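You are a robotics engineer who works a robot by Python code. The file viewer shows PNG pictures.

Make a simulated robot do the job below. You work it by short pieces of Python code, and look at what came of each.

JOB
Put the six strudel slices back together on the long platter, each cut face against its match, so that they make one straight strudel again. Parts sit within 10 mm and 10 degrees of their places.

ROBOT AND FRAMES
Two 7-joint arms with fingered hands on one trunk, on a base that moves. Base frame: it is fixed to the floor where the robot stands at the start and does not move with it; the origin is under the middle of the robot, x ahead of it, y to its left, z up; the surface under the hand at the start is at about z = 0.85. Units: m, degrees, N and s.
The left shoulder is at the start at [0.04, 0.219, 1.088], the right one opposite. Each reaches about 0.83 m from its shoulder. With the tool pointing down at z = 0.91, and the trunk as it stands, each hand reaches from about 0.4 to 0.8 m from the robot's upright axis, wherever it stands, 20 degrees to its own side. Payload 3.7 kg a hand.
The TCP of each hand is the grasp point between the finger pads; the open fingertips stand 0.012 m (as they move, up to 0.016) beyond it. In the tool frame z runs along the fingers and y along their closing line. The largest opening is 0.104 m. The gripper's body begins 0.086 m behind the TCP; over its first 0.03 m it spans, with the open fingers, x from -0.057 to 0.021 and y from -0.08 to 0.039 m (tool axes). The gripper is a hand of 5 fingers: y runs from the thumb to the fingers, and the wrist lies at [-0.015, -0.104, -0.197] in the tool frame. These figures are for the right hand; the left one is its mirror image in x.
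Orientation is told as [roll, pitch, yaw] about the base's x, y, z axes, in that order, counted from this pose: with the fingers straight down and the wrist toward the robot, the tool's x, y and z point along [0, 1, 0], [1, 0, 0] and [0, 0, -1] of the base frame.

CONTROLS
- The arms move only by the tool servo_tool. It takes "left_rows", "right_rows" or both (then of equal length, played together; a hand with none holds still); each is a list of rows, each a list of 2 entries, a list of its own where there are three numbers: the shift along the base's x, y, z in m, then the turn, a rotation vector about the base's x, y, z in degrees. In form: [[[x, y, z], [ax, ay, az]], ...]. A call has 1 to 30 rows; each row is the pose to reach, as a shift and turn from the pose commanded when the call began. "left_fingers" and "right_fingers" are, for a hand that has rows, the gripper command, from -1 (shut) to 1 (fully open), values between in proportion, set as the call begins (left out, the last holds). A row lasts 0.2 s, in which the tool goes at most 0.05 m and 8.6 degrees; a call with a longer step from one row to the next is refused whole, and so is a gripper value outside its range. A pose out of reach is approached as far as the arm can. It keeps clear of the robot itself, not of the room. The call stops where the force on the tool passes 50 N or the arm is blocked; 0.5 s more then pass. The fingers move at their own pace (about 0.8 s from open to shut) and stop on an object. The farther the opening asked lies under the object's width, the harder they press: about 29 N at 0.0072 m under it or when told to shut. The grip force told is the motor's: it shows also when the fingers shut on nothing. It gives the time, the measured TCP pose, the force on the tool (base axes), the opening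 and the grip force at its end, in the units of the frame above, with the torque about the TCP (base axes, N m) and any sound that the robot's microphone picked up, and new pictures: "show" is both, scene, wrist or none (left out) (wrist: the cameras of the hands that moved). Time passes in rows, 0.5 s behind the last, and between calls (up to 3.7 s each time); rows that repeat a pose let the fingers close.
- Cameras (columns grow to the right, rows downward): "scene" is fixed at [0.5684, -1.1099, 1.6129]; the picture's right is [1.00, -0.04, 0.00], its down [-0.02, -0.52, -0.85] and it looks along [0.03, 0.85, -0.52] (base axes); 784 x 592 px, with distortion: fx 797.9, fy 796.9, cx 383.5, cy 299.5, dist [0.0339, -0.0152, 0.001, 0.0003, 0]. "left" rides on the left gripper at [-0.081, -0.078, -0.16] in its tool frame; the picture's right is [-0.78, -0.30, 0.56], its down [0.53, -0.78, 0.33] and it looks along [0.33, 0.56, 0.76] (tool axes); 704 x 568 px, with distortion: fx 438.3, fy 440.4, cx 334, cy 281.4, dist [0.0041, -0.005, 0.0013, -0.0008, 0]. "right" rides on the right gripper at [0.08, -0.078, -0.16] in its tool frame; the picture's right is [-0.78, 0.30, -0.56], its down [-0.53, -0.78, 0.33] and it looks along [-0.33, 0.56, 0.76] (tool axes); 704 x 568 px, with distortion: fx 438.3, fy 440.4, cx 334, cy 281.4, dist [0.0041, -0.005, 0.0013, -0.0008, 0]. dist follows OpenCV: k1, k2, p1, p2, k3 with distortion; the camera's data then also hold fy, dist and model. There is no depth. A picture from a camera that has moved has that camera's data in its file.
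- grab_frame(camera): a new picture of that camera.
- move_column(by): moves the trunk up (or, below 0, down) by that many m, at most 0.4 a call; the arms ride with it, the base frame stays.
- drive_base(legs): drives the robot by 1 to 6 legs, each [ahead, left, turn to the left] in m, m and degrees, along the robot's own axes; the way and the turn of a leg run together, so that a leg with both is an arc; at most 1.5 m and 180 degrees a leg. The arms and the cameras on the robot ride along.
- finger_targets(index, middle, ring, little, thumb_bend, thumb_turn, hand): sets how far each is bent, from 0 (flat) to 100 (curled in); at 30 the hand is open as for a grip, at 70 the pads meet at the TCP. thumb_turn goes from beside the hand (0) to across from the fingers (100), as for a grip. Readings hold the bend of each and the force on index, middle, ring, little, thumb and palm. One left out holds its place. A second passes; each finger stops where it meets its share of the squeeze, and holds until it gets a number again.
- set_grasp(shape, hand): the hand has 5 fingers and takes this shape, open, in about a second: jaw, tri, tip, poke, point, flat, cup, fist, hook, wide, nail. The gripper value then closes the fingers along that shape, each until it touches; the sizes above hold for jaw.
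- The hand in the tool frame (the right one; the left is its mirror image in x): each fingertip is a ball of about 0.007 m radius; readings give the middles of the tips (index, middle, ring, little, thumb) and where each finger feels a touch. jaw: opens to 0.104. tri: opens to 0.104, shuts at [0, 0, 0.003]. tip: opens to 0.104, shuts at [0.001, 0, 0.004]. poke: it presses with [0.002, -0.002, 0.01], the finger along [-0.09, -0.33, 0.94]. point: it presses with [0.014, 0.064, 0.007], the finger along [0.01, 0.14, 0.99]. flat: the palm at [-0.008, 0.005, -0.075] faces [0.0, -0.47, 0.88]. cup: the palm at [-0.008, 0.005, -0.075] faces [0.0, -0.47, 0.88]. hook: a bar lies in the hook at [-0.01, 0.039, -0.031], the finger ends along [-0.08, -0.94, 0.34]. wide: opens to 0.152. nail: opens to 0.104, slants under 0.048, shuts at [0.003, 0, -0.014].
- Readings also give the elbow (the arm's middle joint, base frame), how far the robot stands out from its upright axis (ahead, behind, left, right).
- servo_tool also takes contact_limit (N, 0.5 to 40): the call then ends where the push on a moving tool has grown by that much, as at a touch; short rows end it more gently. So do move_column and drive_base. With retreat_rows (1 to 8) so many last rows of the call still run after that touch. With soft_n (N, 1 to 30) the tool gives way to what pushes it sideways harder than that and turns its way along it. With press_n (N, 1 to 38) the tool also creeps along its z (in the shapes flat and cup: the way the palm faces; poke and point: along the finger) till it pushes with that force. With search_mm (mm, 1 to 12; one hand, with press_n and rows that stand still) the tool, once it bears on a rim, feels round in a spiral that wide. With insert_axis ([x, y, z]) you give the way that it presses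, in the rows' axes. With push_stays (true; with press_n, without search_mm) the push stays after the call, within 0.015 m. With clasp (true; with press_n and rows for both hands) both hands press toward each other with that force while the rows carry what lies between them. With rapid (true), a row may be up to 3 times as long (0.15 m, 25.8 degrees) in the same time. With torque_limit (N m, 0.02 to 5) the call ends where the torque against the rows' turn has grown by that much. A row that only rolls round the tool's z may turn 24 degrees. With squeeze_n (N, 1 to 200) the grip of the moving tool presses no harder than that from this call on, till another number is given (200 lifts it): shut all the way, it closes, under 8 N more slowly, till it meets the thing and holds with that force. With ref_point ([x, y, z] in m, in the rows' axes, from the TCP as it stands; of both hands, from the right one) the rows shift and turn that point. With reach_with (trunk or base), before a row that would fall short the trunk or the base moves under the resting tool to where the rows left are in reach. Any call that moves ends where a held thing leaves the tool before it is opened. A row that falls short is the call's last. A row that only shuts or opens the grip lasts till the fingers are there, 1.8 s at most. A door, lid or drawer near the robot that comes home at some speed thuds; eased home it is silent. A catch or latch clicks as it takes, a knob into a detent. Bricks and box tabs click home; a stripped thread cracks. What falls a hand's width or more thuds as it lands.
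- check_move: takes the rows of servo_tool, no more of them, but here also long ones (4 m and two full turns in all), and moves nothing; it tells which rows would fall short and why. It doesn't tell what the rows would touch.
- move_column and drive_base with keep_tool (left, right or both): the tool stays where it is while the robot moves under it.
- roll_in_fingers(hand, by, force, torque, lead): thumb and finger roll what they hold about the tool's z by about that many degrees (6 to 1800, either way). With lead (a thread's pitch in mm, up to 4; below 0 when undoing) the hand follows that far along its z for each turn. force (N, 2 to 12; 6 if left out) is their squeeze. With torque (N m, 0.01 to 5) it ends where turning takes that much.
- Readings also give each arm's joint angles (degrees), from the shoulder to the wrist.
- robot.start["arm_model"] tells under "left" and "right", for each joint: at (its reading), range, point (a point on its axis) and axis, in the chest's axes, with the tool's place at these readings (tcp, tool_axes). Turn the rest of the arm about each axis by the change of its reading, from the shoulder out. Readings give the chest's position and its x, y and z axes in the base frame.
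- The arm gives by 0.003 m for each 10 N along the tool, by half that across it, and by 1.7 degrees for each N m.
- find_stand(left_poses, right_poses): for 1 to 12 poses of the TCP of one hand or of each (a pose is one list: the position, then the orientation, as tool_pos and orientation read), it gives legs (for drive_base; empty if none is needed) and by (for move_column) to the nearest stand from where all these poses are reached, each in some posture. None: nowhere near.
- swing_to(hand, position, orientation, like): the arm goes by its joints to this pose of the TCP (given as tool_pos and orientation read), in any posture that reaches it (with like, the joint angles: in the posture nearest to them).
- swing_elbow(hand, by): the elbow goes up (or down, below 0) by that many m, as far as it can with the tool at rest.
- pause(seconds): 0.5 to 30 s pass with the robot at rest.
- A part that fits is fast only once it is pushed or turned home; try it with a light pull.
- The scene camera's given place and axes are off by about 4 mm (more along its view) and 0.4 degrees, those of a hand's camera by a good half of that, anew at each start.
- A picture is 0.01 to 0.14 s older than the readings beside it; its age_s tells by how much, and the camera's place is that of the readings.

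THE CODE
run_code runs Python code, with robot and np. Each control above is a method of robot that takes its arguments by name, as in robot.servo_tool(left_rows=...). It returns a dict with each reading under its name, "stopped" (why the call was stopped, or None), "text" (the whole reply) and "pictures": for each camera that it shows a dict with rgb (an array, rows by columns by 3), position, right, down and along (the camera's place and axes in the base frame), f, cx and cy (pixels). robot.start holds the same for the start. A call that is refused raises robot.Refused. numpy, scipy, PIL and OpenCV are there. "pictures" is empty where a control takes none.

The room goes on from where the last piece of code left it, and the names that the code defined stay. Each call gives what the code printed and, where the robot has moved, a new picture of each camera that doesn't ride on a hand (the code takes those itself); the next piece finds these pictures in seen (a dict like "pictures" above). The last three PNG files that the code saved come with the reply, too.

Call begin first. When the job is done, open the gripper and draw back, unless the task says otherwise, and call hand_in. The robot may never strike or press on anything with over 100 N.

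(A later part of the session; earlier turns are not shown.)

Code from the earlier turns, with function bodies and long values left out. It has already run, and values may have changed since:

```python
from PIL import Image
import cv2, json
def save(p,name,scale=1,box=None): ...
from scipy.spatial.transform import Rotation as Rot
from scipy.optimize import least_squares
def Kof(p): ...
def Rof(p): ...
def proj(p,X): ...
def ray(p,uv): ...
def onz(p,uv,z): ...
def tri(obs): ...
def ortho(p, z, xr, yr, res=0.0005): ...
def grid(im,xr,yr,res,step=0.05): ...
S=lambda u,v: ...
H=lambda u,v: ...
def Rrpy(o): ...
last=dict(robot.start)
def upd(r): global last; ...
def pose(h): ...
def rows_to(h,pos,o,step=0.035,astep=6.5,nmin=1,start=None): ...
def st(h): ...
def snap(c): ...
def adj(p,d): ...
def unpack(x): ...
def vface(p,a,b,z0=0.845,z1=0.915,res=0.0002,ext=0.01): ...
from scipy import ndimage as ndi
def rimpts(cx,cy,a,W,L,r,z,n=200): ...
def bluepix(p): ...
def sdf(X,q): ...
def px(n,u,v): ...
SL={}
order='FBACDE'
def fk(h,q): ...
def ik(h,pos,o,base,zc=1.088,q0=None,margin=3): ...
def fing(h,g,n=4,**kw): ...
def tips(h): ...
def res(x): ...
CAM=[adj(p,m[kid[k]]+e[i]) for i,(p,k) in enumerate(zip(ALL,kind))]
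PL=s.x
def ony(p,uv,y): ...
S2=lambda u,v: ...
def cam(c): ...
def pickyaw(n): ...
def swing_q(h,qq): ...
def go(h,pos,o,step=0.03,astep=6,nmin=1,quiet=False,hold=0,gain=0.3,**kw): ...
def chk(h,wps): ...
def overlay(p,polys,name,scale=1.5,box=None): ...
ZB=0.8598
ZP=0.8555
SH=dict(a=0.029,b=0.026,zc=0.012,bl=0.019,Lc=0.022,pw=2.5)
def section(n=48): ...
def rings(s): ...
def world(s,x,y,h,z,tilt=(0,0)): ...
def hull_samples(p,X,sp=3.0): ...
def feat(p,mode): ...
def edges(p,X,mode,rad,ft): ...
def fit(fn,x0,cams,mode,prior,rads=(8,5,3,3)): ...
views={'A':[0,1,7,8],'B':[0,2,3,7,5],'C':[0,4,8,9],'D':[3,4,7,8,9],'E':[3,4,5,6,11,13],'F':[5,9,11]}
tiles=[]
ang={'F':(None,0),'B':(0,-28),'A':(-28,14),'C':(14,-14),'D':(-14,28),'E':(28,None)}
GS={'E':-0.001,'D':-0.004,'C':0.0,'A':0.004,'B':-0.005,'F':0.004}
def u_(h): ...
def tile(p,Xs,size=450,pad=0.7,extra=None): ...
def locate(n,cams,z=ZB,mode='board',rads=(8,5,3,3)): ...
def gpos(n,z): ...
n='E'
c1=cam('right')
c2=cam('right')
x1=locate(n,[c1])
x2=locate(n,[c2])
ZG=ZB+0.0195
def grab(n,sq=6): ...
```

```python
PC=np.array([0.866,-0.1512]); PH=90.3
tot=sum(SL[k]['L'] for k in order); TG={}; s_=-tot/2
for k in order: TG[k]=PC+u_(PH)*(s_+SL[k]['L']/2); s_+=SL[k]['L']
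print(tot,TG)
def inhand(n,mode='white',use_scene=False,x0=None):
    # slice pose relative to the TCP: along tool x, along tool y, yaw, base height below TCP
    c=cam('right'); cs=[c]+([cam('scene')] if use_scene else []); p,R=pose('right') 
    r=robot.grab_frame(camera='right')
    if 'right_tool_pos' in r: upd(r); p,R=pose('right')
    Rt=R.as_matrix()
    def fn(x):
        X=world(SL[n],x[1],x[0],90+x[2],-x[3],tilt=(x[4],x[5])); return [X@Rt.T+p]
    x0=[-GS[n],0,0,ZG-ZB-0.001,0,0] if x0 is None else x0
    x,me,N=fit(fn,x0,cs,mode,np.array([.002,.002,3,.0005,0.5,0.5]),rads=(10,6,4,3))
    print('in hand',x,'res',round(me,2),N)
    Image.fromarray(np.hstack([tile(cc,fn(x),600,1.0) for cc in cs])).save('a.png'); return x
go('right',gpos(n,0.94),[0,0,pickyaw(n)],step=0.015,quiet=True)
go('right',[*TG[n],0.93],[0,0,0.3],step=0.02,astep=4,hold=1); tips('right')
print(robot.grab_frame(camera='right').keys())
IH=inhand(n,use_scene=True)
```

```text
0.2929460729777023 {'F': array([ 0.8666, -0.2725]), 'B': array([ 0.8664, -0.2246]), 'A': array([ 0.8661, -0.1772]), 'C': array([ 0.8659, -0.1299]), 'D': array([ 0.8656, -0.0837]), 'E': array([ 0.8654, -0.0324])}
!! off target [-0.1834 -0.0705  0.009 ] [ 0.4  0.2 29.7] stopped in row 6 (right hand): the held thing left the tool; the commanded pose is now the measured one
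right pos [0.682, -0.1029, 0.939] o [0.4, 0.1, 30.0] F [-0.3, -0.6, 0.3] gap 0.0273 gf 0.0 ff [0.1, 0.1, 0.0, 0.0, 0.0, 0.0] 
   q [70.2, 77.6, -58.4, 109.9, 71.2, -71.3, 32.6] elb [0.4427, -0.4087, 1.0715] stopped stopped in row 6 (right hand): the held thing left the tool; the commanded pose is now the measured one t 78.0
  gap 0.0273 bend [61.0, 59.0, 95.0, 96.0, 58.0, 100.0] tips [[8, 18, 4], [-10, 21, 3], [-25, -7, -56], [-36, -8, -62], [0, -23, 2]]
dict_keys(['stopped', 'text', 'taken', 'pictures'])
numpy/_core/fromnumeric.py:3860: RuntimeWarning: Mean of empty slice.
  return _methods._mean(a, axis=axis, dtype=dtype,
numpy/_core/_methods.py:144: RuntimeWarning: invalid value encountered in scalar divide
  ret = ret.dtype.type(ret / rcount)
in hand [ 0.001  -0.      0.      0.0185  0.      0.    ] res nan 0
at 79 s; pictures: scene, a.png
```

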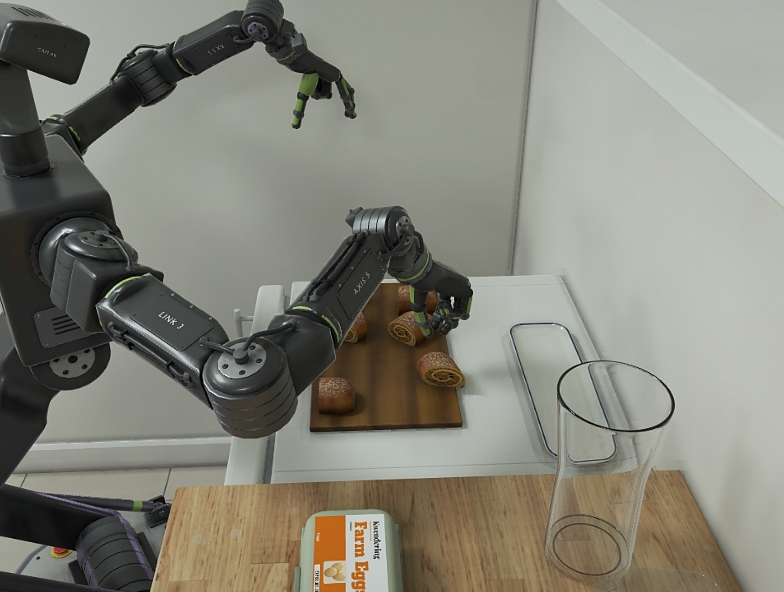

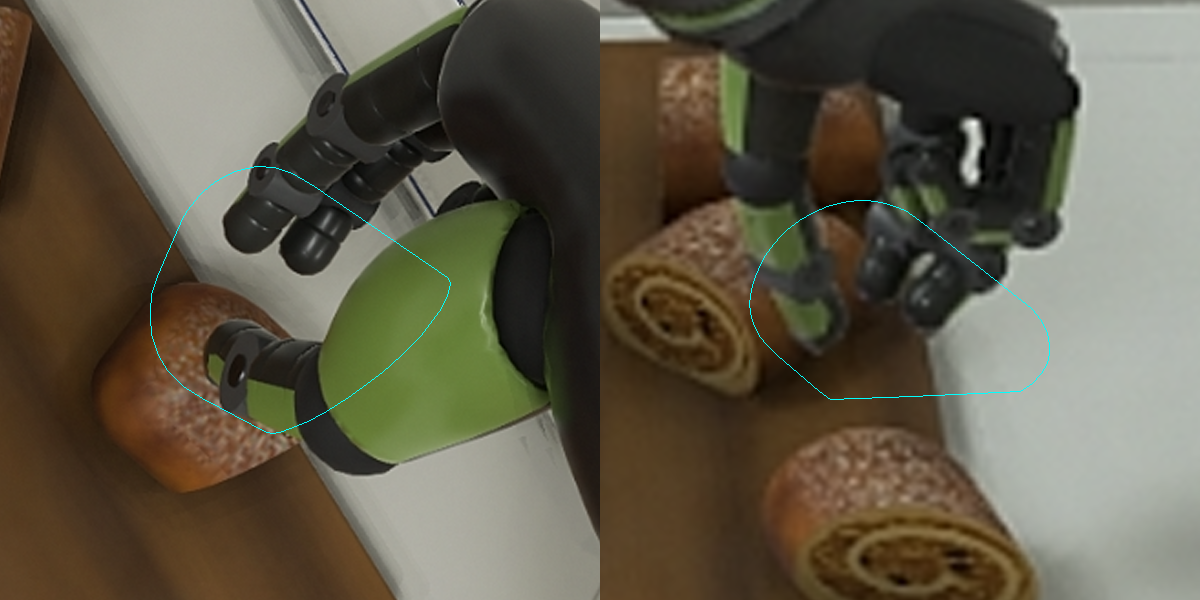

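```python
print(last['text'][:1500])
go('right',[0.70,-0.13,0.98],[0,0,15],right_fingers=0.5)
e1=cam('right')
go('right',[0.76,-0.22,0.98],[10,0,0])
e2=cam('right'); e3=cam('scene')
save(e1,'a.png',1.5);save(e2,'b.png',1.5);save(e3,'c.png',6,(380,320,520,430))
```

```text
time: 78.0
left_tool_pos: [0.503, 0.3955, 1.1012]
left_orientation: [0.1, -0.1, 30.3]
left_wrist_force: [0.1, -0.3, -0.6]
left_wrist_torque: [0.06, -0.03, 0.01]
left_finger_gap: 0.0984
left_gripper_force: 0.1
left_shape: tri
left_bend: [30.0, 30.0, 95.0, 96.0, 34.0, 98.0]
left_finger forces: [0.1, 0.1, 0.0, 0.0, 0.0, 0.0]
left_fingertips: [[-0.008, 0.059, 0.0027], [0.0093, 0.0591, 0.0038], [0.0249, -0.0068, -0.0548], [0.0356, -0.0077, -0.0614], [-0.0003, -0.0596, 0.0014]]
left_joint angles: [104.1, 30.2, -71.8, 82.5, -110.4, 93.1, -131.5]
left_elbow: [0.1597, 0.4526, 1.1646]
right_tool_pos: [0.682, -0.1029, 0.939]
right_orientation: [0.4, 0.1, 30.0]
right_wrist_force: [-0.3, -0.6, 0.3]
right_wrist_torque: [0.04, 0.01, 0.02]
right_finger_gap: 0.0273
right_gripper_force: 0.0
right_shape: tri
right_bend: [61.0, 59.0, 95.0, 96.0, 58.0, 100.0]
right_finger forces: [0.1, 0.1, 0.0, 0.0, 0.0, 0.0]
right_fingertips: [[0.0079, 0.0185, 0.0038], [-0.0097, 0.0211, 0.0034], [-0.0251, -0.0071, -0.0556], [-0.0358, -0.0081, -0.0621], [0.0005, -0.0227, 0.0025]]
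right_joint angles: [70.2, 77.6, -58.4, 109.9, 71.2, -71.3, 32.6]
right_elbow: [0.4427, -0.4087, 1.0715]
right joints allow a turn about the tool's z of: [160.0, -170.0]
trunk travel left (down, up): [-0.328, 0.143]
robot x, y, heading: [0.0722, -0.0159, 30.4]
stands out: [0.655, 0.386, 0.436, 0.596]
chest position: [0.0758, -0.0184, 1.0896]
chest axes: [[0.8634, 0.5046, -0.0008], [-0.5046, 0.8634, 0.0013], [0.0013, -0.0007, 1.0]]
stopp
right pos [0.6996, -0.129, 0.9786] o [0.2, 0.5, 15.0] F [-0.4, -0.8, 0.2] gap 0.0793 gf 0.1 ff [0.0, 0.1, 0.1, 0.0, 0.1, 0.0] 
   q [75.0, 76.0, -55.8, 107.4, 67.0, -83.1, 43.1] elb [0.4527, -0.4, 1.0782] stopped None t 79.9
right pos [0.7621, -0.2191, 0.9795] o [9.8, 0.3, -0.1] F [-0.1, -0.1, 0.1] gap 0.0793 gf 0.1 ff [0.0, 0.1, 0.0, 0.0, 0.0, 0.0] 
   q [71.1, 82.5, -53.3, 92.3, 71.7, -73.8, 42.1] elb [0.4231, -0.4284, 1.0857] stopped None t 81.2
at 81 s; pictures: scene, a.png, b.png, c.png
```

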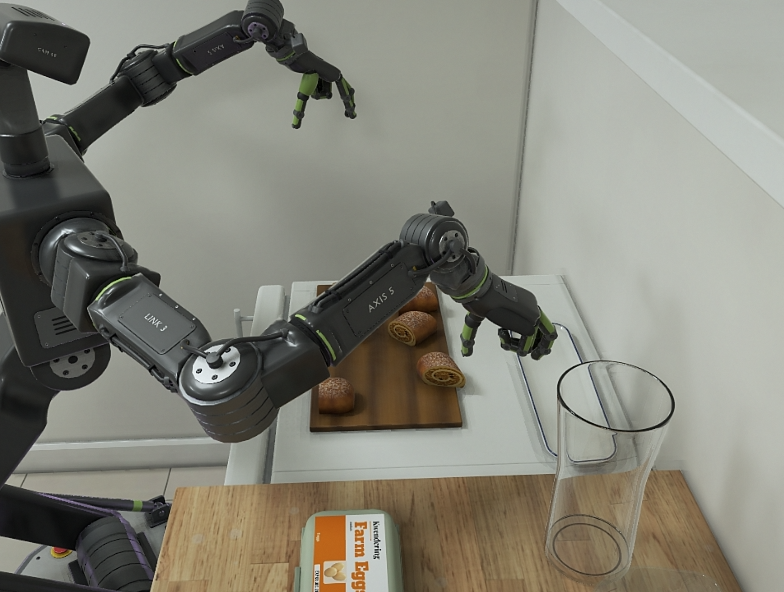

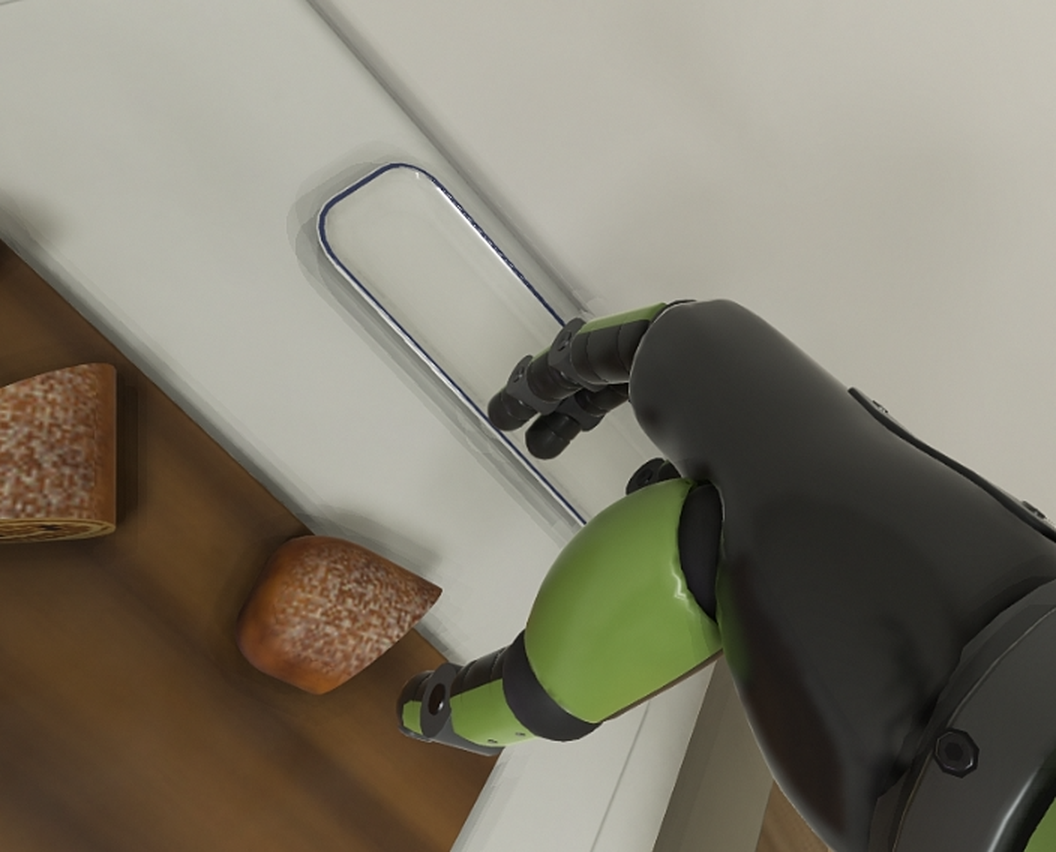

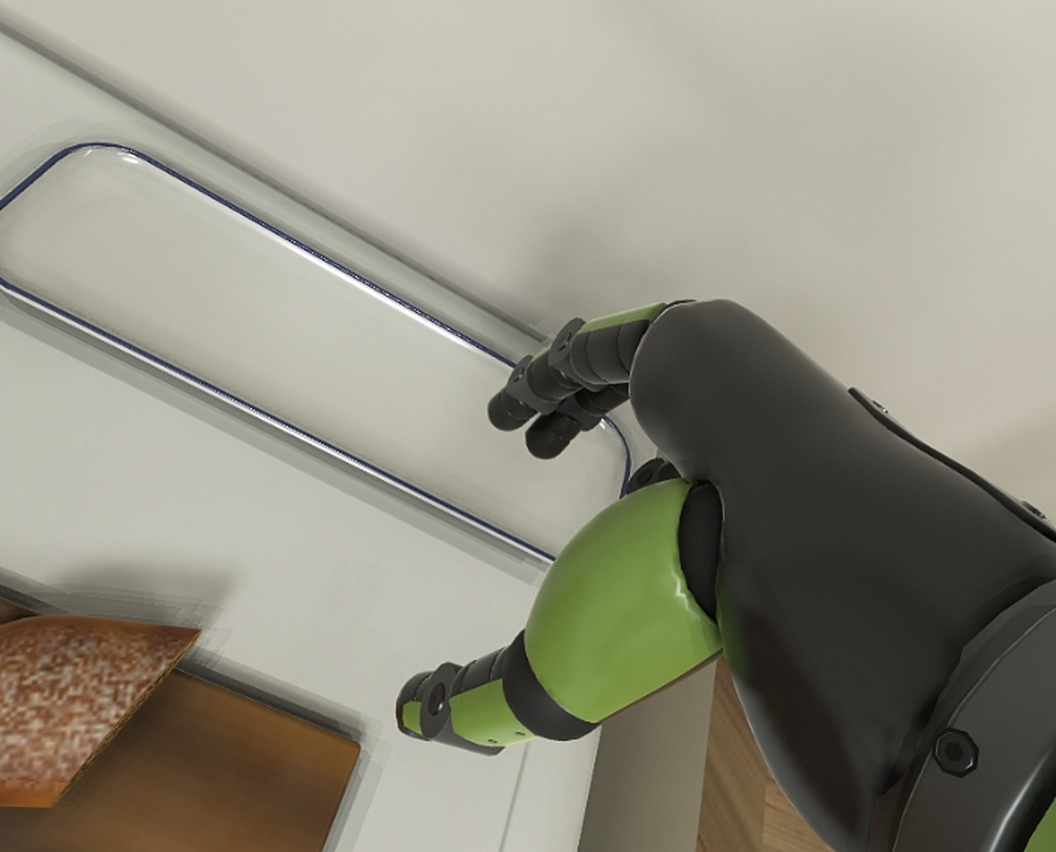

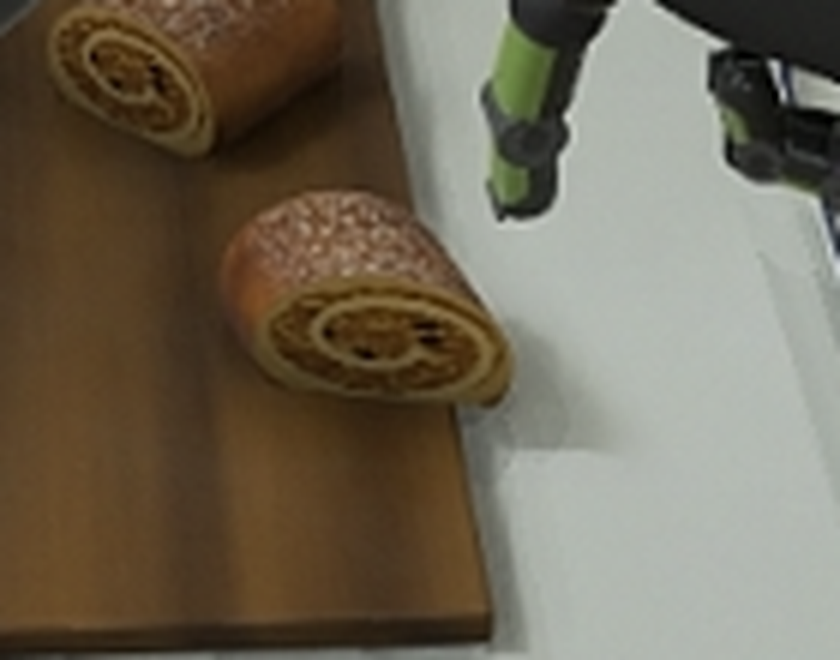

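```python
n='E'
a=onz(e1,[H(441,591),H(322,693)],0.872); print(a)
d=a[0,:2]-a[1,:2]; hh=np.degrees(np.arctan2(d[1],d[0]))+90+28; print(hh)
SL[n]['h']=hh; SL[n]['c']=a[:,:2].mean(0)+u_(hh)*SL[n]['L']/2
GS['E']=-0.005
go('right',[0.68,-0.17,0.97],[0,0,pickyaw(n)]); c0=cam('right')
go('right',gpos(n,0.925),[0,0,pickyaw(n)],step=0.015); c2=cam('right')
_feat=feat
def feat(p,mode):
    if mode!='any': return _feat(p,mode)
    f1,hand=_feat(p,'board'); im=cv2.GaussianBlur(p['rgb'].astype(np.float32),(0,0),0.8); r,b=im[...,0],im[...,2]
    white=ndi.binary_opening(((r-b)/(r+b+1)<0.09)&(r>95),iterations=2); white=ndi.binary_dilation(white,iterations=1)
    return np.where(white,np.log(50.)*60,f1).astype(np.float32),hand
xs=[locate(n,[c],mode='any') for c in (e1,c0,c2)]
Image.fromarray(np.hstack([tile(c,[world(SL[n],*x,ZB)],420,0.8) for c,x in zip((e1,c0,c2),xs)])).save('a.png')
```

```text
[[ 0.7259 -0.159   0.872 ]
 [ 0.6615 -0.1435  0.872 ]]
104.47710000814058
right pos [0.6799, -0.1693, 0.9693] o [-0.1, -0.1, 14.5] F [0.9, 0.8, 0.1] gap 0.0793 gf 0.0 ff [0.0, 0.0, 0.0, 0.0, 0.0, 0.0] 
   q [69.2, 85.7, -53.2, 113.1, 69.8, -77.8, 42.7] elb [0.4132, -0.4363, 1.0879] stopped None t 82.3
right pos [0.6879, -0.1279, 0.923] o [0.0, -0.1, 14.5] F [-0.5, 0.3, 1.0] gap 0.0793 gf 0.1 ff [0.1, 0.0, 0.0, 0.1, 0.0, 0.0] 
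   q [70.9, 79.7, -62.1, 112.8, 62.7, -74.8, 49.6] elb [0.4389, -0.4165, 1.073] stopped None t 83.8
E at [  0.6842  -0.1224 107.5419] shift [-2.612   2.0347] 3.1 res 0.51 97
E at [  0.6843  -0.1205 107.4395] shift [-2.5012  3.9406] 3.0 res 0.56 92
E at [  0.6852  -0.121  107.5629] shift [-1.5787  3.4345] 3.1 res 0.48 83
at 84 s; pictures: scene, a.png
```

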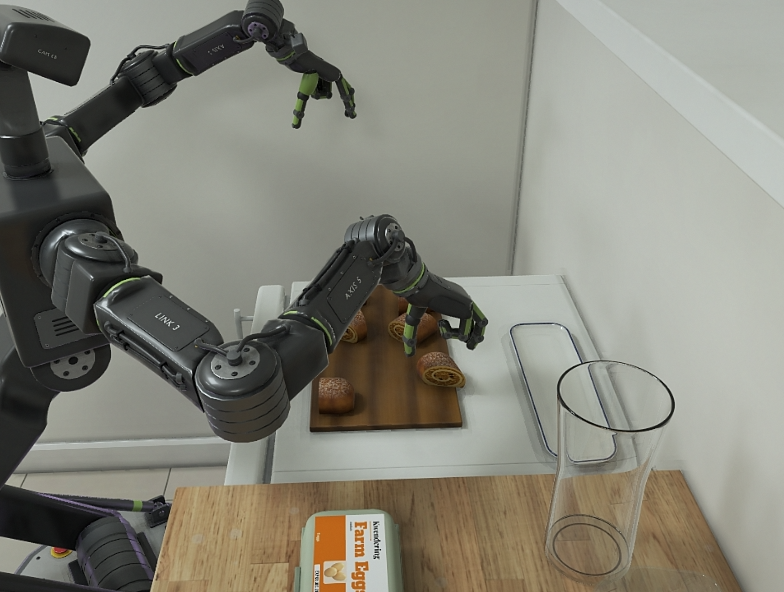

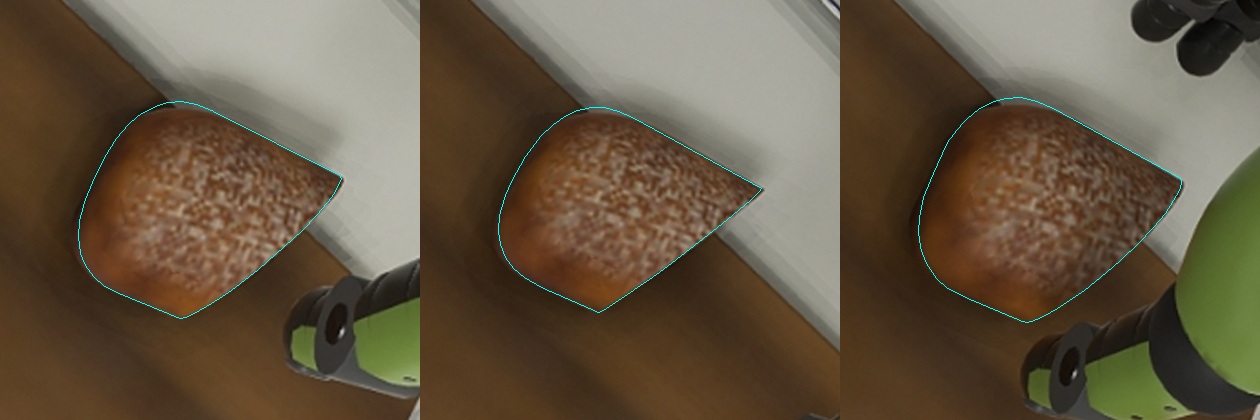

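```python
SL[n]['c']=np.array([0.6847,-0.1213]); SL[n]['h']=107.5
ZG=ZB+0.015
def touch():
    print('   gap',last['right_finger_gap'],'ff',last['right_finger forces'],'tips',np.round(np.array(last['right_fingertips'])[[0,1,4]]*1000,1).tolist(),[l for l in last['text'].split('\n') if 'right_touch' in l or 'sound' in l])
go('right',gpos(n,0.915),[0,0,pickyaw(n)],step=0.015,quiet=True)
if grab('E',8):
    touch(); c3=cam('right')
    go('right',gpos(n,ZG+0.008),[0,0,pickyaw(n)],step=0.004,hold=3); touch(); print(last['right_mean force'])
    c4=cam('right')
    for i in range(3):
        upd(robot.pause(seconds=3)); touch()
    c5=cam('right')
    Image.fromarray(np.hstack([cv2.resize(c['rgb'][260:490,220:450],None,fx=2,fy=2,interpolation=cv2.INTER_CUBIC) for c in (c3,c4,c5)])).save('a.png')
    save(snap('scene'),'b.png',6,(380,300,520,410))
```

```text
right pos [0.6868, -0.1267, 0.8752] o [0.1, 0.2, 17.4] F [0.1, 0.3, -0.1] gap 0.0793 gf 0.0 ff [0.0, 0.0, 0.0, 0.0, 0.1, 0.1] 
   q [64.9, 80.5, -64.9, 112.8, 59.1, -66.0, 49.8] elb [0.43, -0.4202, 1.0627] stopped None t 86.4
right pos [0.6867, -0.1268, 0.8751] o [0.1, 0.2, 17.4] F [0.7, -0.1, 0.1] gap 0.0506 gf 8.2 ff [3.1, 4.6, 0.0, 0.0, 7.8, 0.0] 
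   q [64.9, 80.5, -64.9, 112.8, 59.1, -66.0, 49.8] elb [0.43, -0.4202, 1.0627] stopped None t 89.4
  gap 0.0506 bend [53.0, 52.0, 100.0, 100.0, 48.0, 99.0] tips [[8, 28, 4], [-9, 31, 4], [-24, -5, -65], [-37, -6, -70], [1, -37, 3]]
['right_touch: [[0.0084, 0.0245, 0.0043], [-0.0083, 0.0252, 0.0035], -, -, [0.001, -0.0323, 0.0025]]']
   gap 0.0506 ff [3.1, 4.6, 0.0, 0.0, 7.8, 0.0] tips [[8.1, 28.3, 3.9], [-8.7, 31.0, 3.7], [0.7, -36.9, 3.0]] ['right_touch: [[0.0084, 0.0245, 0.0043], [-0.0083, 0.0252, 0.0035], -, -, [0.001, -0.0323, 0.0025]]']
right pos [0.6856, -0.1262, 0.884] o [0.1, 0.2, 17.4] F [-0.8, -0.9, -0.7] gap 0.0506 gf 7.9 ff [3.1, 4.6, 0.1, 0.0, 7.8, 0.0] 
   q [65.6, 80.5, -64.2, 112.9, 59.9, -67.2, 49.3] elb [0.4318, -0.4191, 1.0696] stopped None t 90.5
   gap 0.0506 ff [3.1, 4.6, 0.1, 0.0, 7.8, 0.0] tips [[8.1, 28.3, 3.9], [-8.7, 31.0, 3.7], [0.7, -36.9, 3.0]] ['right_touch: [[0.0077, 0.0239, 0.0036], [-0.0087, 0.0264, 0.0024], -, -, [0.0024, -0.0323, 0.0025]]']
[-0.04, -0.38, -0.78]
   gap 0.0508 ff [3.1, 4.7, 0.1, 0.0, 7.7, 0.1] tips [[8.1, 28.3, 3.9], [-8.7, 31.0, 3.7], [-0.3, -36.5, 3.7]] ['right_touch: [[0.0078, 0.0237, 0.0033], [-0.0091, 0.0261, 0.0031], -, -, [0.0007, -0.0318, 0.0024]]']
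   gap 0.0508 ff [3.1, 4.7, 0.1, 0.0, 7.7, 0.1] tips [[8.1, 28.3, 3.9], [-8.7, 31.0, 3.7], [-0.3, -36.5, 3.7]] ['right_touch: [[0.0083, 0.0243, 0.0038], [-0.0092, 0.0267, 0.0032], -, -, [0.0009, -0.0328, 0.0039]]']
   gap 0.0508 ff [3.1, 4.8, 0.0, 0.0, 7.7, 0.0] tips [[8.1, 28.3, 3.9], [-8.7, 31.0, 3.7], [-0.3, -36.5, 3.7]] ['right_touch: [[0.008, 0.0243, 0.0043], [-0.0088, 0.0261, 0.0025], -, -, [0.0002, -0.0319, 0.0027]]']
at 100 s; pictures: scene, a.png, b.png
```

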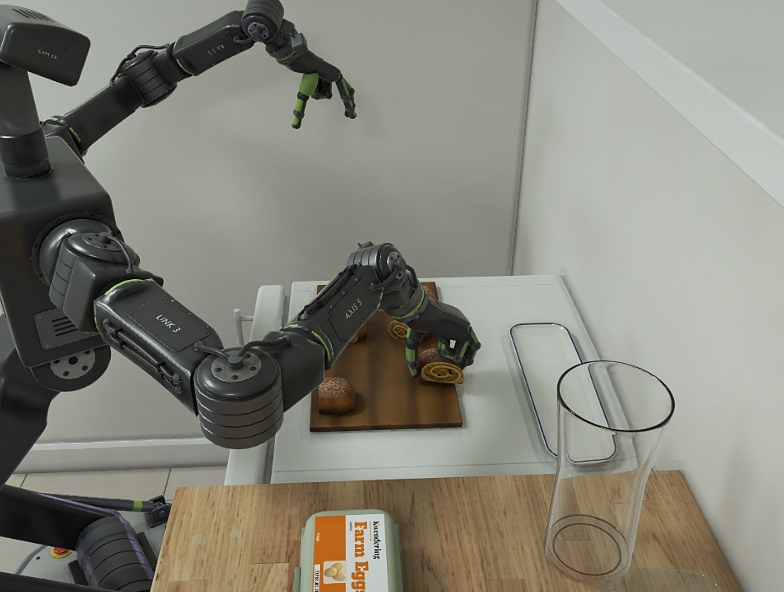

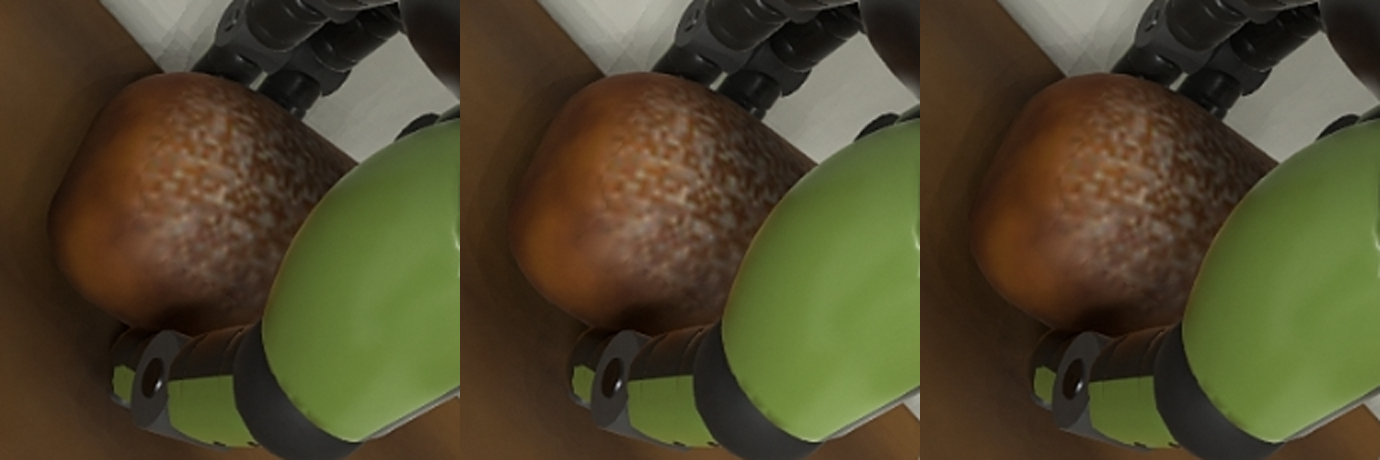

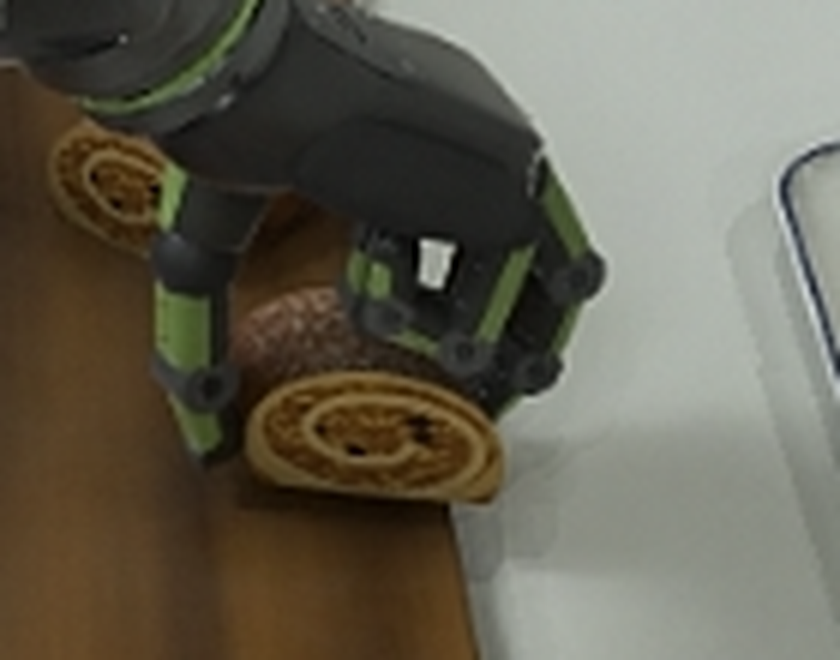

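```python
r=go('right',gpos(n,0.893),[0,0,pickyaw(n)],step=0.005,quiet=True)
if not r['stopped']:
    r=go('right',[TG[n][0]+0.003,TG[n][1]+GS[n],0.893],[0,0,0.3],step=0.01,astep=2,hold=1); touch()
    IH=inhand(n,use_scene=True,x0=[-GS[n],-0.003,0,0.0152,0,0])
    save(snap('right'),'b.png',1.5)
```

```text
right pos [0.8691, -0.0373, 0.8923] o [-0.3, -0.2, 0.3] F [-0.4, -0.7, -0.5] gap 0.0498 gf 7.6 ff [3.0, 5.1, 0.0, 0.0, 8.2, 0.0] 
   q [78.9, 41.1, -64.8, 55.3, 48.0, -71.5, 42.8] elb [0.531, -0.2307, 1.0483] stopped None t 105.3
   gap 0.0498 ff [3.0, 5.1, 0.0, 0.0, 8.2, 0.0] tips [[9.7, 29.6, 3.8], [-8.3, 30.6, 3.7], [0.9, -36.8, 3.1]] ['right_touch: [[0.0083, 0.0231, 0.0048], [-0.0093, 0.027, 0.0035], -, -, [0.0004, -0.0323, 0.0029]]']
in hand [ 0.008  -0.0029  0.8266  0.0152 -0.0686  0.0537] res 0.22 28
at 105 s; pictures: scene, a.png, b.png
```

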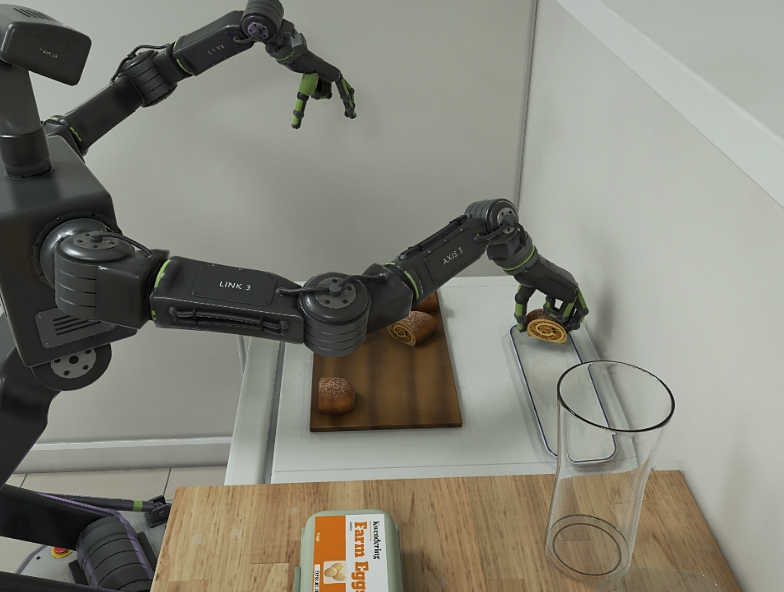

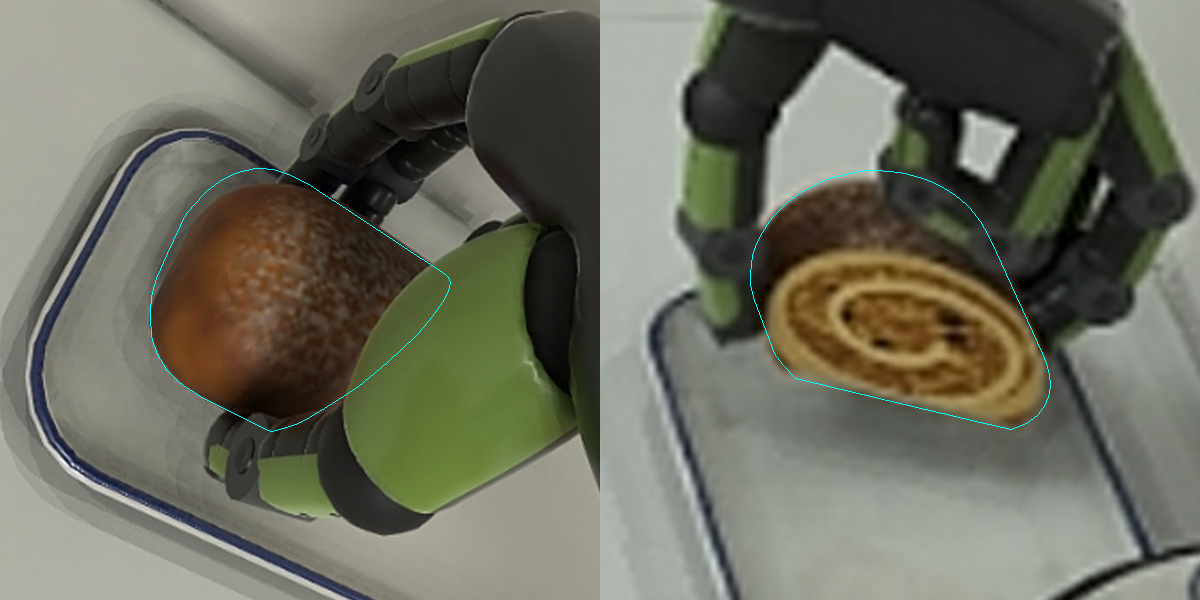

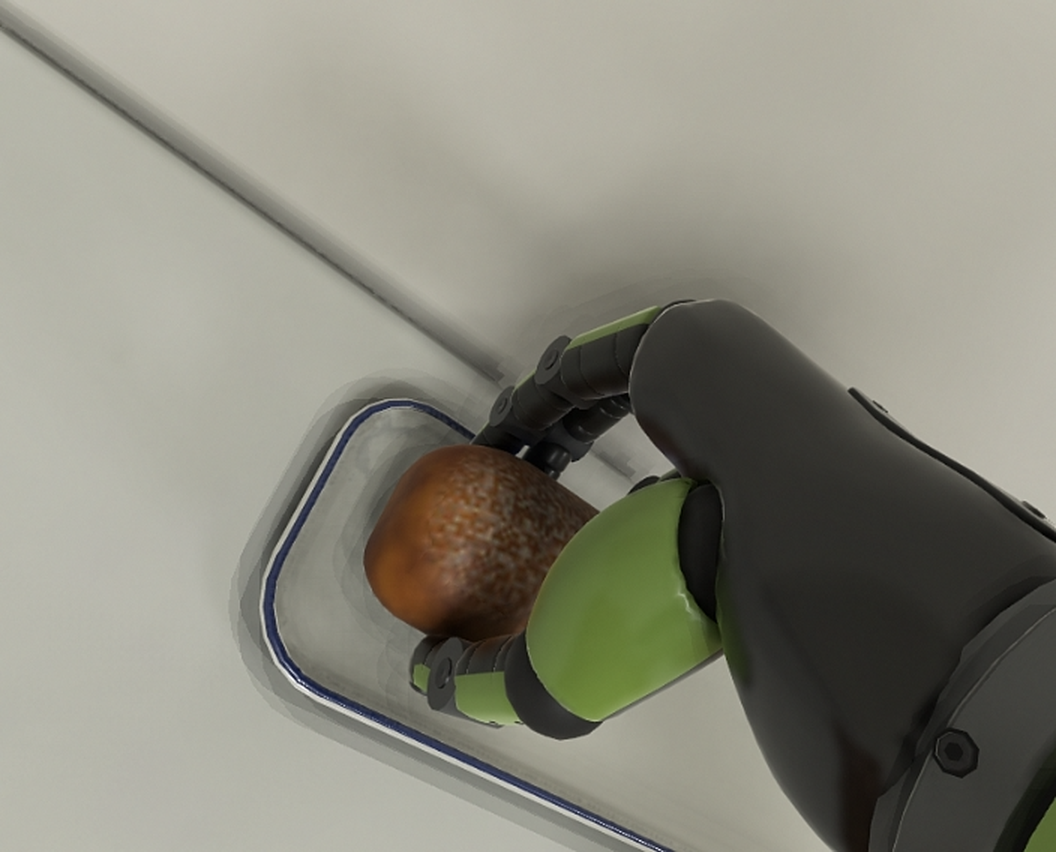

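```python
def setdown(xy,yaw,zt):
    r=go('right',[*xy,zt+0.004],[0,0,yaw],step=0.004,contact_limit=2.5,quiet=True)
    if r['stopped']: return r
    r=go('right',[*xy,zt-0.002],[0,0,yaw],step=0.001,contact_limit=2); touch(); return r
def release():
    b=last['right_bend']; print('bend',b)
    upd(robot.finger_targets(hand='right',index=float(b[0]-3.5),middle=float(b[1]-3),thumb_bend=float(b[4]-3))); st('right'); touch()
xy=[TG[n][0]+0.003,TG[n][1]-0.0075]
setdown(xy,0.0,ZP+0.015)
save(snap('right'),'a.png',1.5)
```

```text
right pos [0.8682, -0.0395, 0.8685] o [-0.2, 0.0, 0.0] F [0.3, -0.1, 0.7] gap 0.0506 gf 7.8 ff [3.2, 4.8, 0.1, 0.0, 8.1, 0.1] 
   q [76.4, 41.3, -64.8, 55.5, 47.0, -69.5, 44.3] elb [0.5294, -0.2307, 1.0377] stopped None t 109.2
   gap 0.0506 ff [3.2, 4.8, 0.1, 0.0, 8.1, 0.1] tips [[7.6, 28.1, 4.2], [-8.3, 30.6, 3.7], [0.3, -38.0, 3.3]] ['right_touch: [[0.0069, 0.0231, 0.0033], [-0.0089, 0.0251, 0.0024], -, -, [-0.0001, -0.0321, 0.0027]]']
at 109 s; pictures: scene, a.png
```

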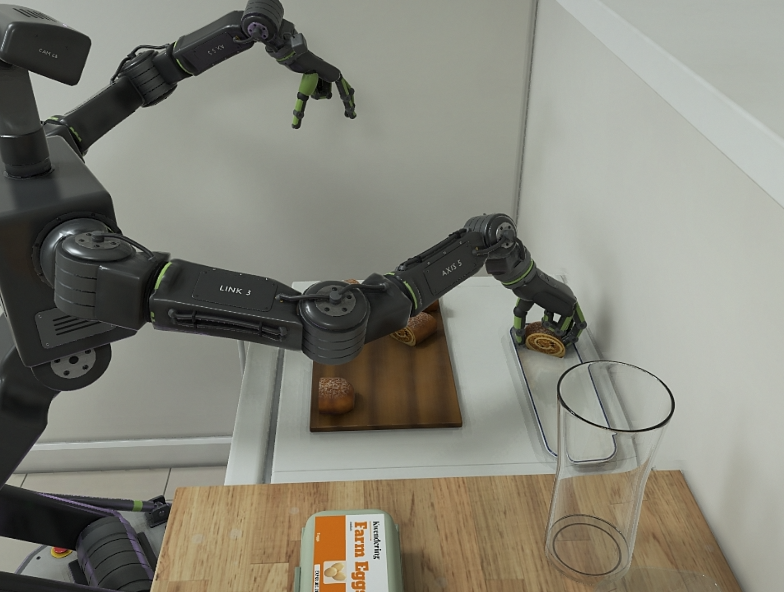

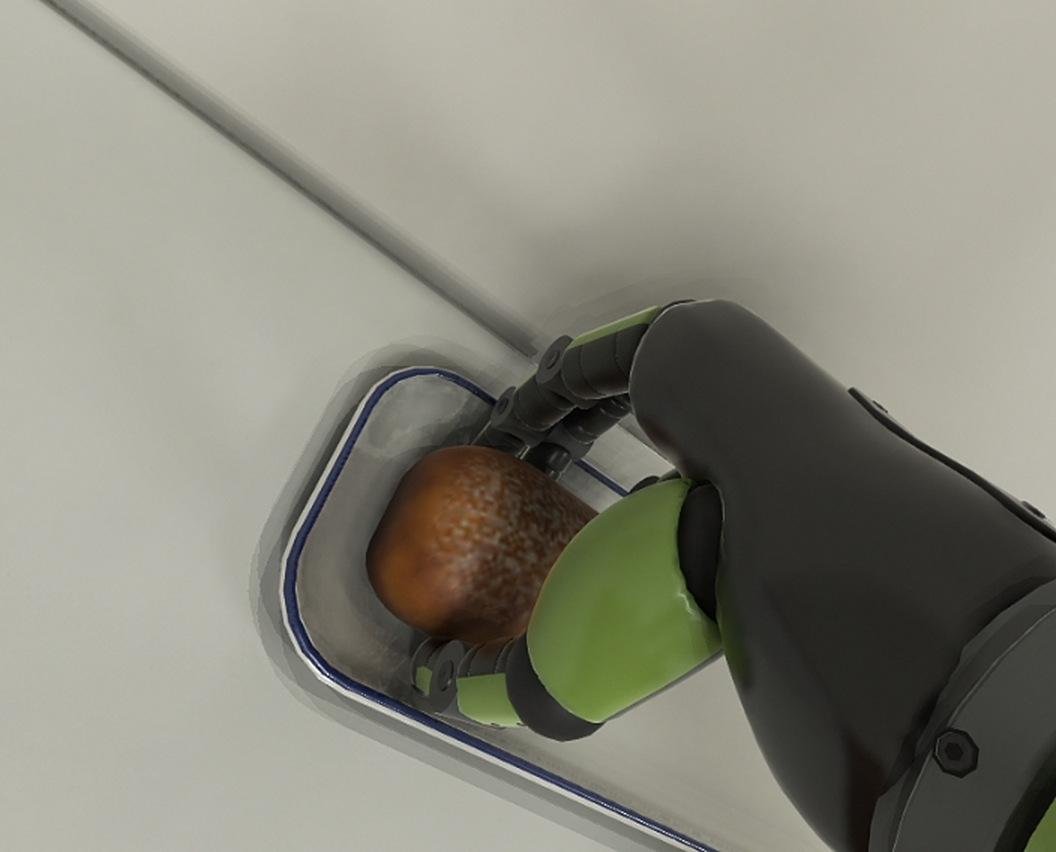

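```python
upd(robot.pause(seconds=1)); print(last['right_mean force'])
go('right',[*xy,0.870],[0,0,0],step=0.002,quiet=True)
release()
go('right',[*xy,0.884],[0,0,0],step=0.004); touch()
go('right',[*xy,0.94],[0,0,0],step=0.01,right_fingers=0.3)
def look(y,z=0.985):
    go('right',[0.875,y,z],[14,-3,0],quiet=True); return cam('right')
def platter_fix(p):
    # correct the camera's x,y,yaw on the platter rim
    b=bluepix(p); s=least_squares(lambda q:np.r_[sdf(onz(p,b,PL[6]),np.r_[q,PL[3:]]),(q-[*PC,np.radians(PH-90)])*[.3,.3,.03]],[*PC,np.radians(PH-90)],loss='cauchy',f_scale=0.001,x_scale=0.01)
    print('platter seen at',s.x[:2],round(np.degrees(s.x[2]),2),len(b)); return s.x
l1=look(-0.12); platter_fix(l1)
go('right',[0.82,-0.14,0.98],[10,0,0],quiet=True); l2=cam('right'); platter_fix(l2)
SL[n]['c']=TG[n].copy(); SL[n]['h']=PH
xs=[locate(n,[c],z=ZP,mode='white') for c in (l1,l2)]
Image.fromarray(np.hstack([tile(c,[world(SL[n],*x,ZP)],600,1.0) for c,x in zip((l1,l2),xs)])).save('a.png')
save(l1,'b.png',1.5)
```

```text
[0.02, 0.27, 0.25]
bend [54.0, 52.0, 100.0, 100.0, 49.0, 100.0]
right pos [0.868, -0.0394, 0.8703] o [-0.2, 0.1, 0.0] F [0.6, -0.1, 0.6] gap 0.0592 gf 0.4 ff [0.1, 0.1, 0.0, 0.0, 0.4, 0.1] 
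   q [76.4, 41.3, -64.7, 55.6, 47.0, -69.7, 44.2] elb [0.5291, -0.2323, 1.0395] stopped None t 112.2
   gap 0.0592 ff [0.1, 0.1, 0.0, 0.0, 0.4, 0.1] tips [[8.6, 32.8, 4.1], [-9.4, 33.9, 3.2], [0.2, -40.8, 2.7]] ['right_touch: [-, -, -, -, [0.0029, -0.0451, 0.0105]]']
right pos [0.8676, -0.0406, 0.8841] o [0.4, 0.0, 0.0] F [0.7, -1.0, -0.2] gap 0.0573 gf 0.0 ff [0.0, 0.0, 0.1, 0.0, 0.1, 0.0] 
   q [77.5, 41.7, -64.0, 56.1, 47.6, -71.0, 43.6] elb [0.5285, -0.2327, 1.0424] stopped None t 113.5
   gap 0.0573 ff [0.0, 0.0, 0.1, 0.0, 0.1, 0.0] tips [[5.6, 32.5, 3.9], [-11.4, 34.2, 4.3], [-0.1, -39.3, 2.7]] []
right pos [0.8678, -0.0404, 0.9398] o [0.3, 0.0, 0.0] F [0.7, 0.5, -0.6] gap 0.0667 gf 0.0 ff [0.0, 0.0, 0.1, 0.1, 0.0, 0.1] 
   q [83.3, 41.1, -64.0, 55.1, 49.2, -75.9, 41.0] elb [0.5316, -0.2313, 1.0699] stopped None t 115.2
platter seen at [ 0.8652 -0.151 ] 0.59 2947
platter seen at [ 0.8648 -0.1507] 0.68 2391
E at [ 0.8626 -0.0347 90.4403] shift [-2.8065 -2.2957] 0.1 res 0.56 38
E at [ 0.8612 -0.0345 90.9809] shift [-4.213  -2.0774] 0.7 res 0.43 43
at 117 s; pictures: scene, a.png, b.png
```

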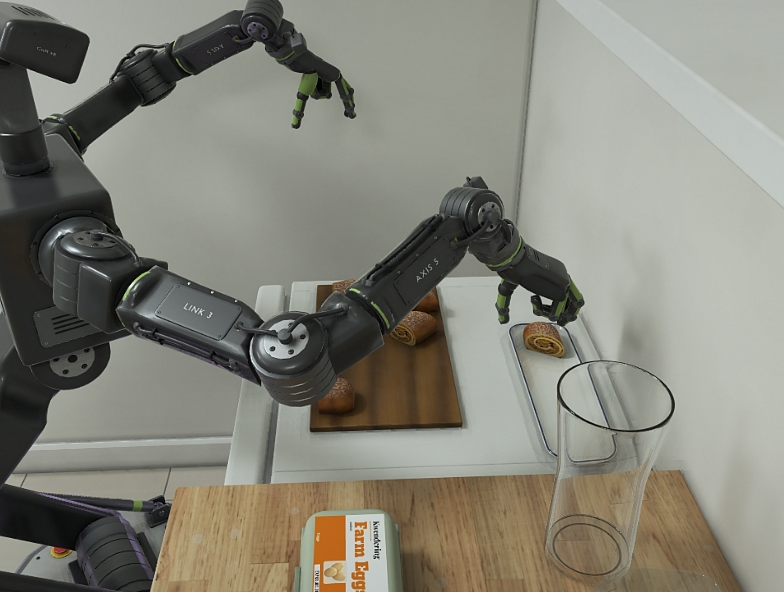

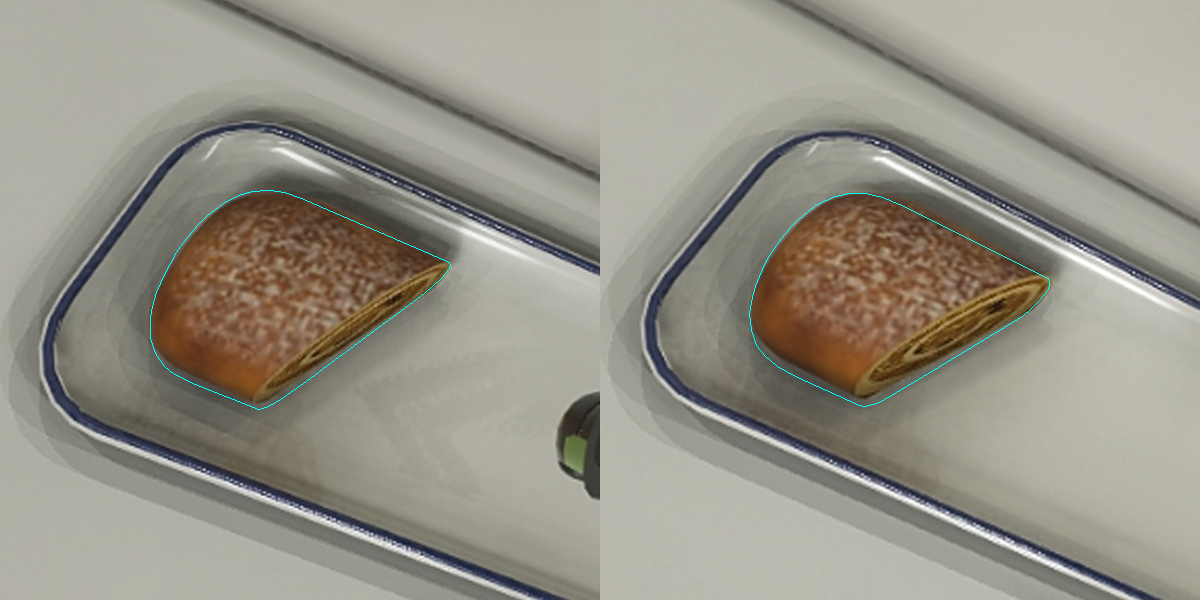

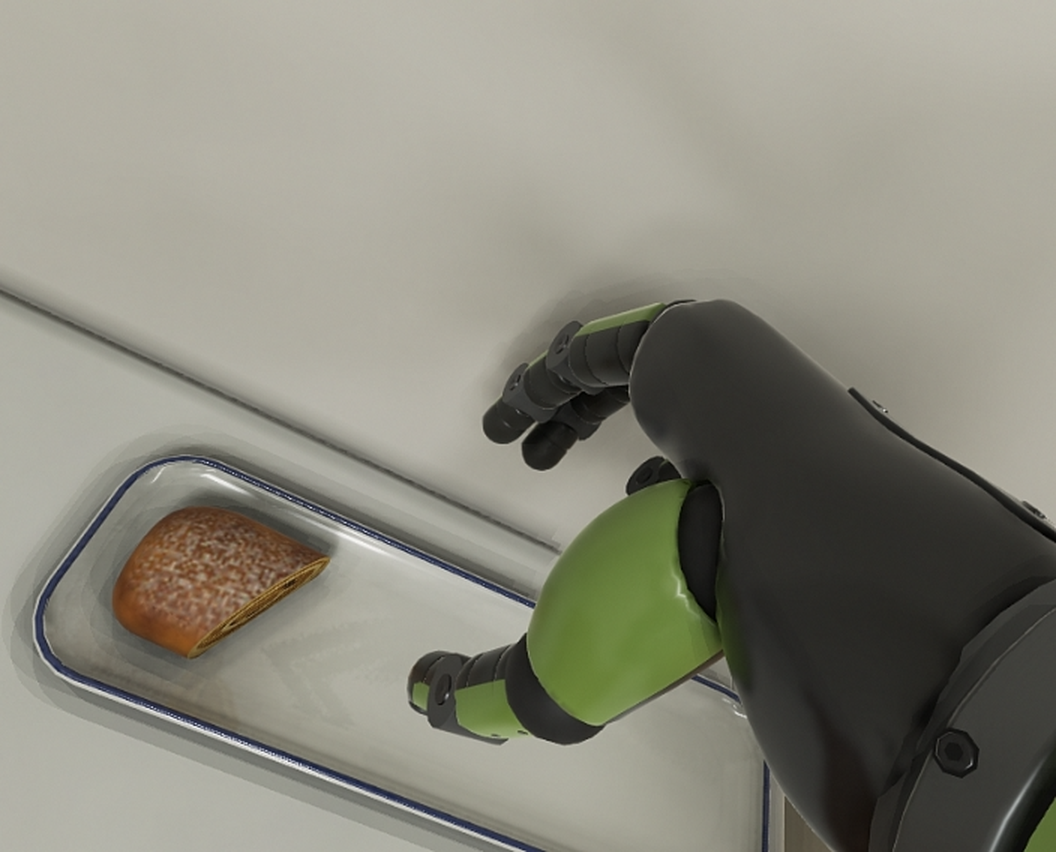

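```python
def feat(p,mode):
    im=cv2.GaussianBlur(p['rgb'].astype(np.float32),(0,0),0.7); r,g,b=im[...,0],im[...,1],im[...,2]
    if mode=='white':
        hand=((r<1.12*g+2)&(g<48))|((g>r*1.08)&(g>b*1.3))|((b>r*1.15)&(r<110))
        f=np.clip((r-b)/(r+b+1),0.15,0.42)*200
        return f.astype(np.float32),hand
    f1,hand=_feat(p,'board')
    if mode=='any':
        white=ndi.binary_opening(((r-b)/(r+b+1)<0.09)&(r>95),iterations=2); white=ndi.binary_dilation(white,iterations=1)
        f1=np.where(white,np.log(50.)*60,f1).astype(np.float32)
    return f1,hand
def fixed(p):
    q=platter_fix(p); da=np.radians(PH-90)-q[2]; Rz=Rot.from_euler('z',da).as_matrix()
    # pivot about the rim point nearest to the picture's content
    o=dict(p); o['position']=Rz@(p['position']-[q[0],q[1],0])+[*PC,0]
    for k in('right','down','along'): o[k]=Rz@p[k]
    return o
PH=90.5
l1f,l2f=fixed(l1),fixed(l2)
x,me,N=fit(lambda x:[world(SL[n],x[0],x[1],x[2],x[3])],[*TG[n],PH,ZP],[l1f,l2f],'white',np.array([.004,.004,4,.002])); print(x,me,N)
Image.fromarray(np.hstack([tile(c,[world(SL[n],*x)],600,0.7) for c in (l1f,l2f)])).save('a.png')
xr=(0.80,0.93);yr=(-0.12,0.03)
Image.fromarray(np.hstack([grid(ortho(c,ZP+0.012,xr,yr,0.00025),xr,yr,0.00025,0.01) for c in (l1f,l2f)])).save('b.png')
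```

```text
platter seen at [ 0.8652 -0.151 ] 0.59 2947
platter seen at [ 0.8648 -0.1507] 0.68 2391
[ 0.8663 -0.0337 89.0832  0.8519] 0.7522640998153427 238
at 117 s; pictures: a.png, b.png
```

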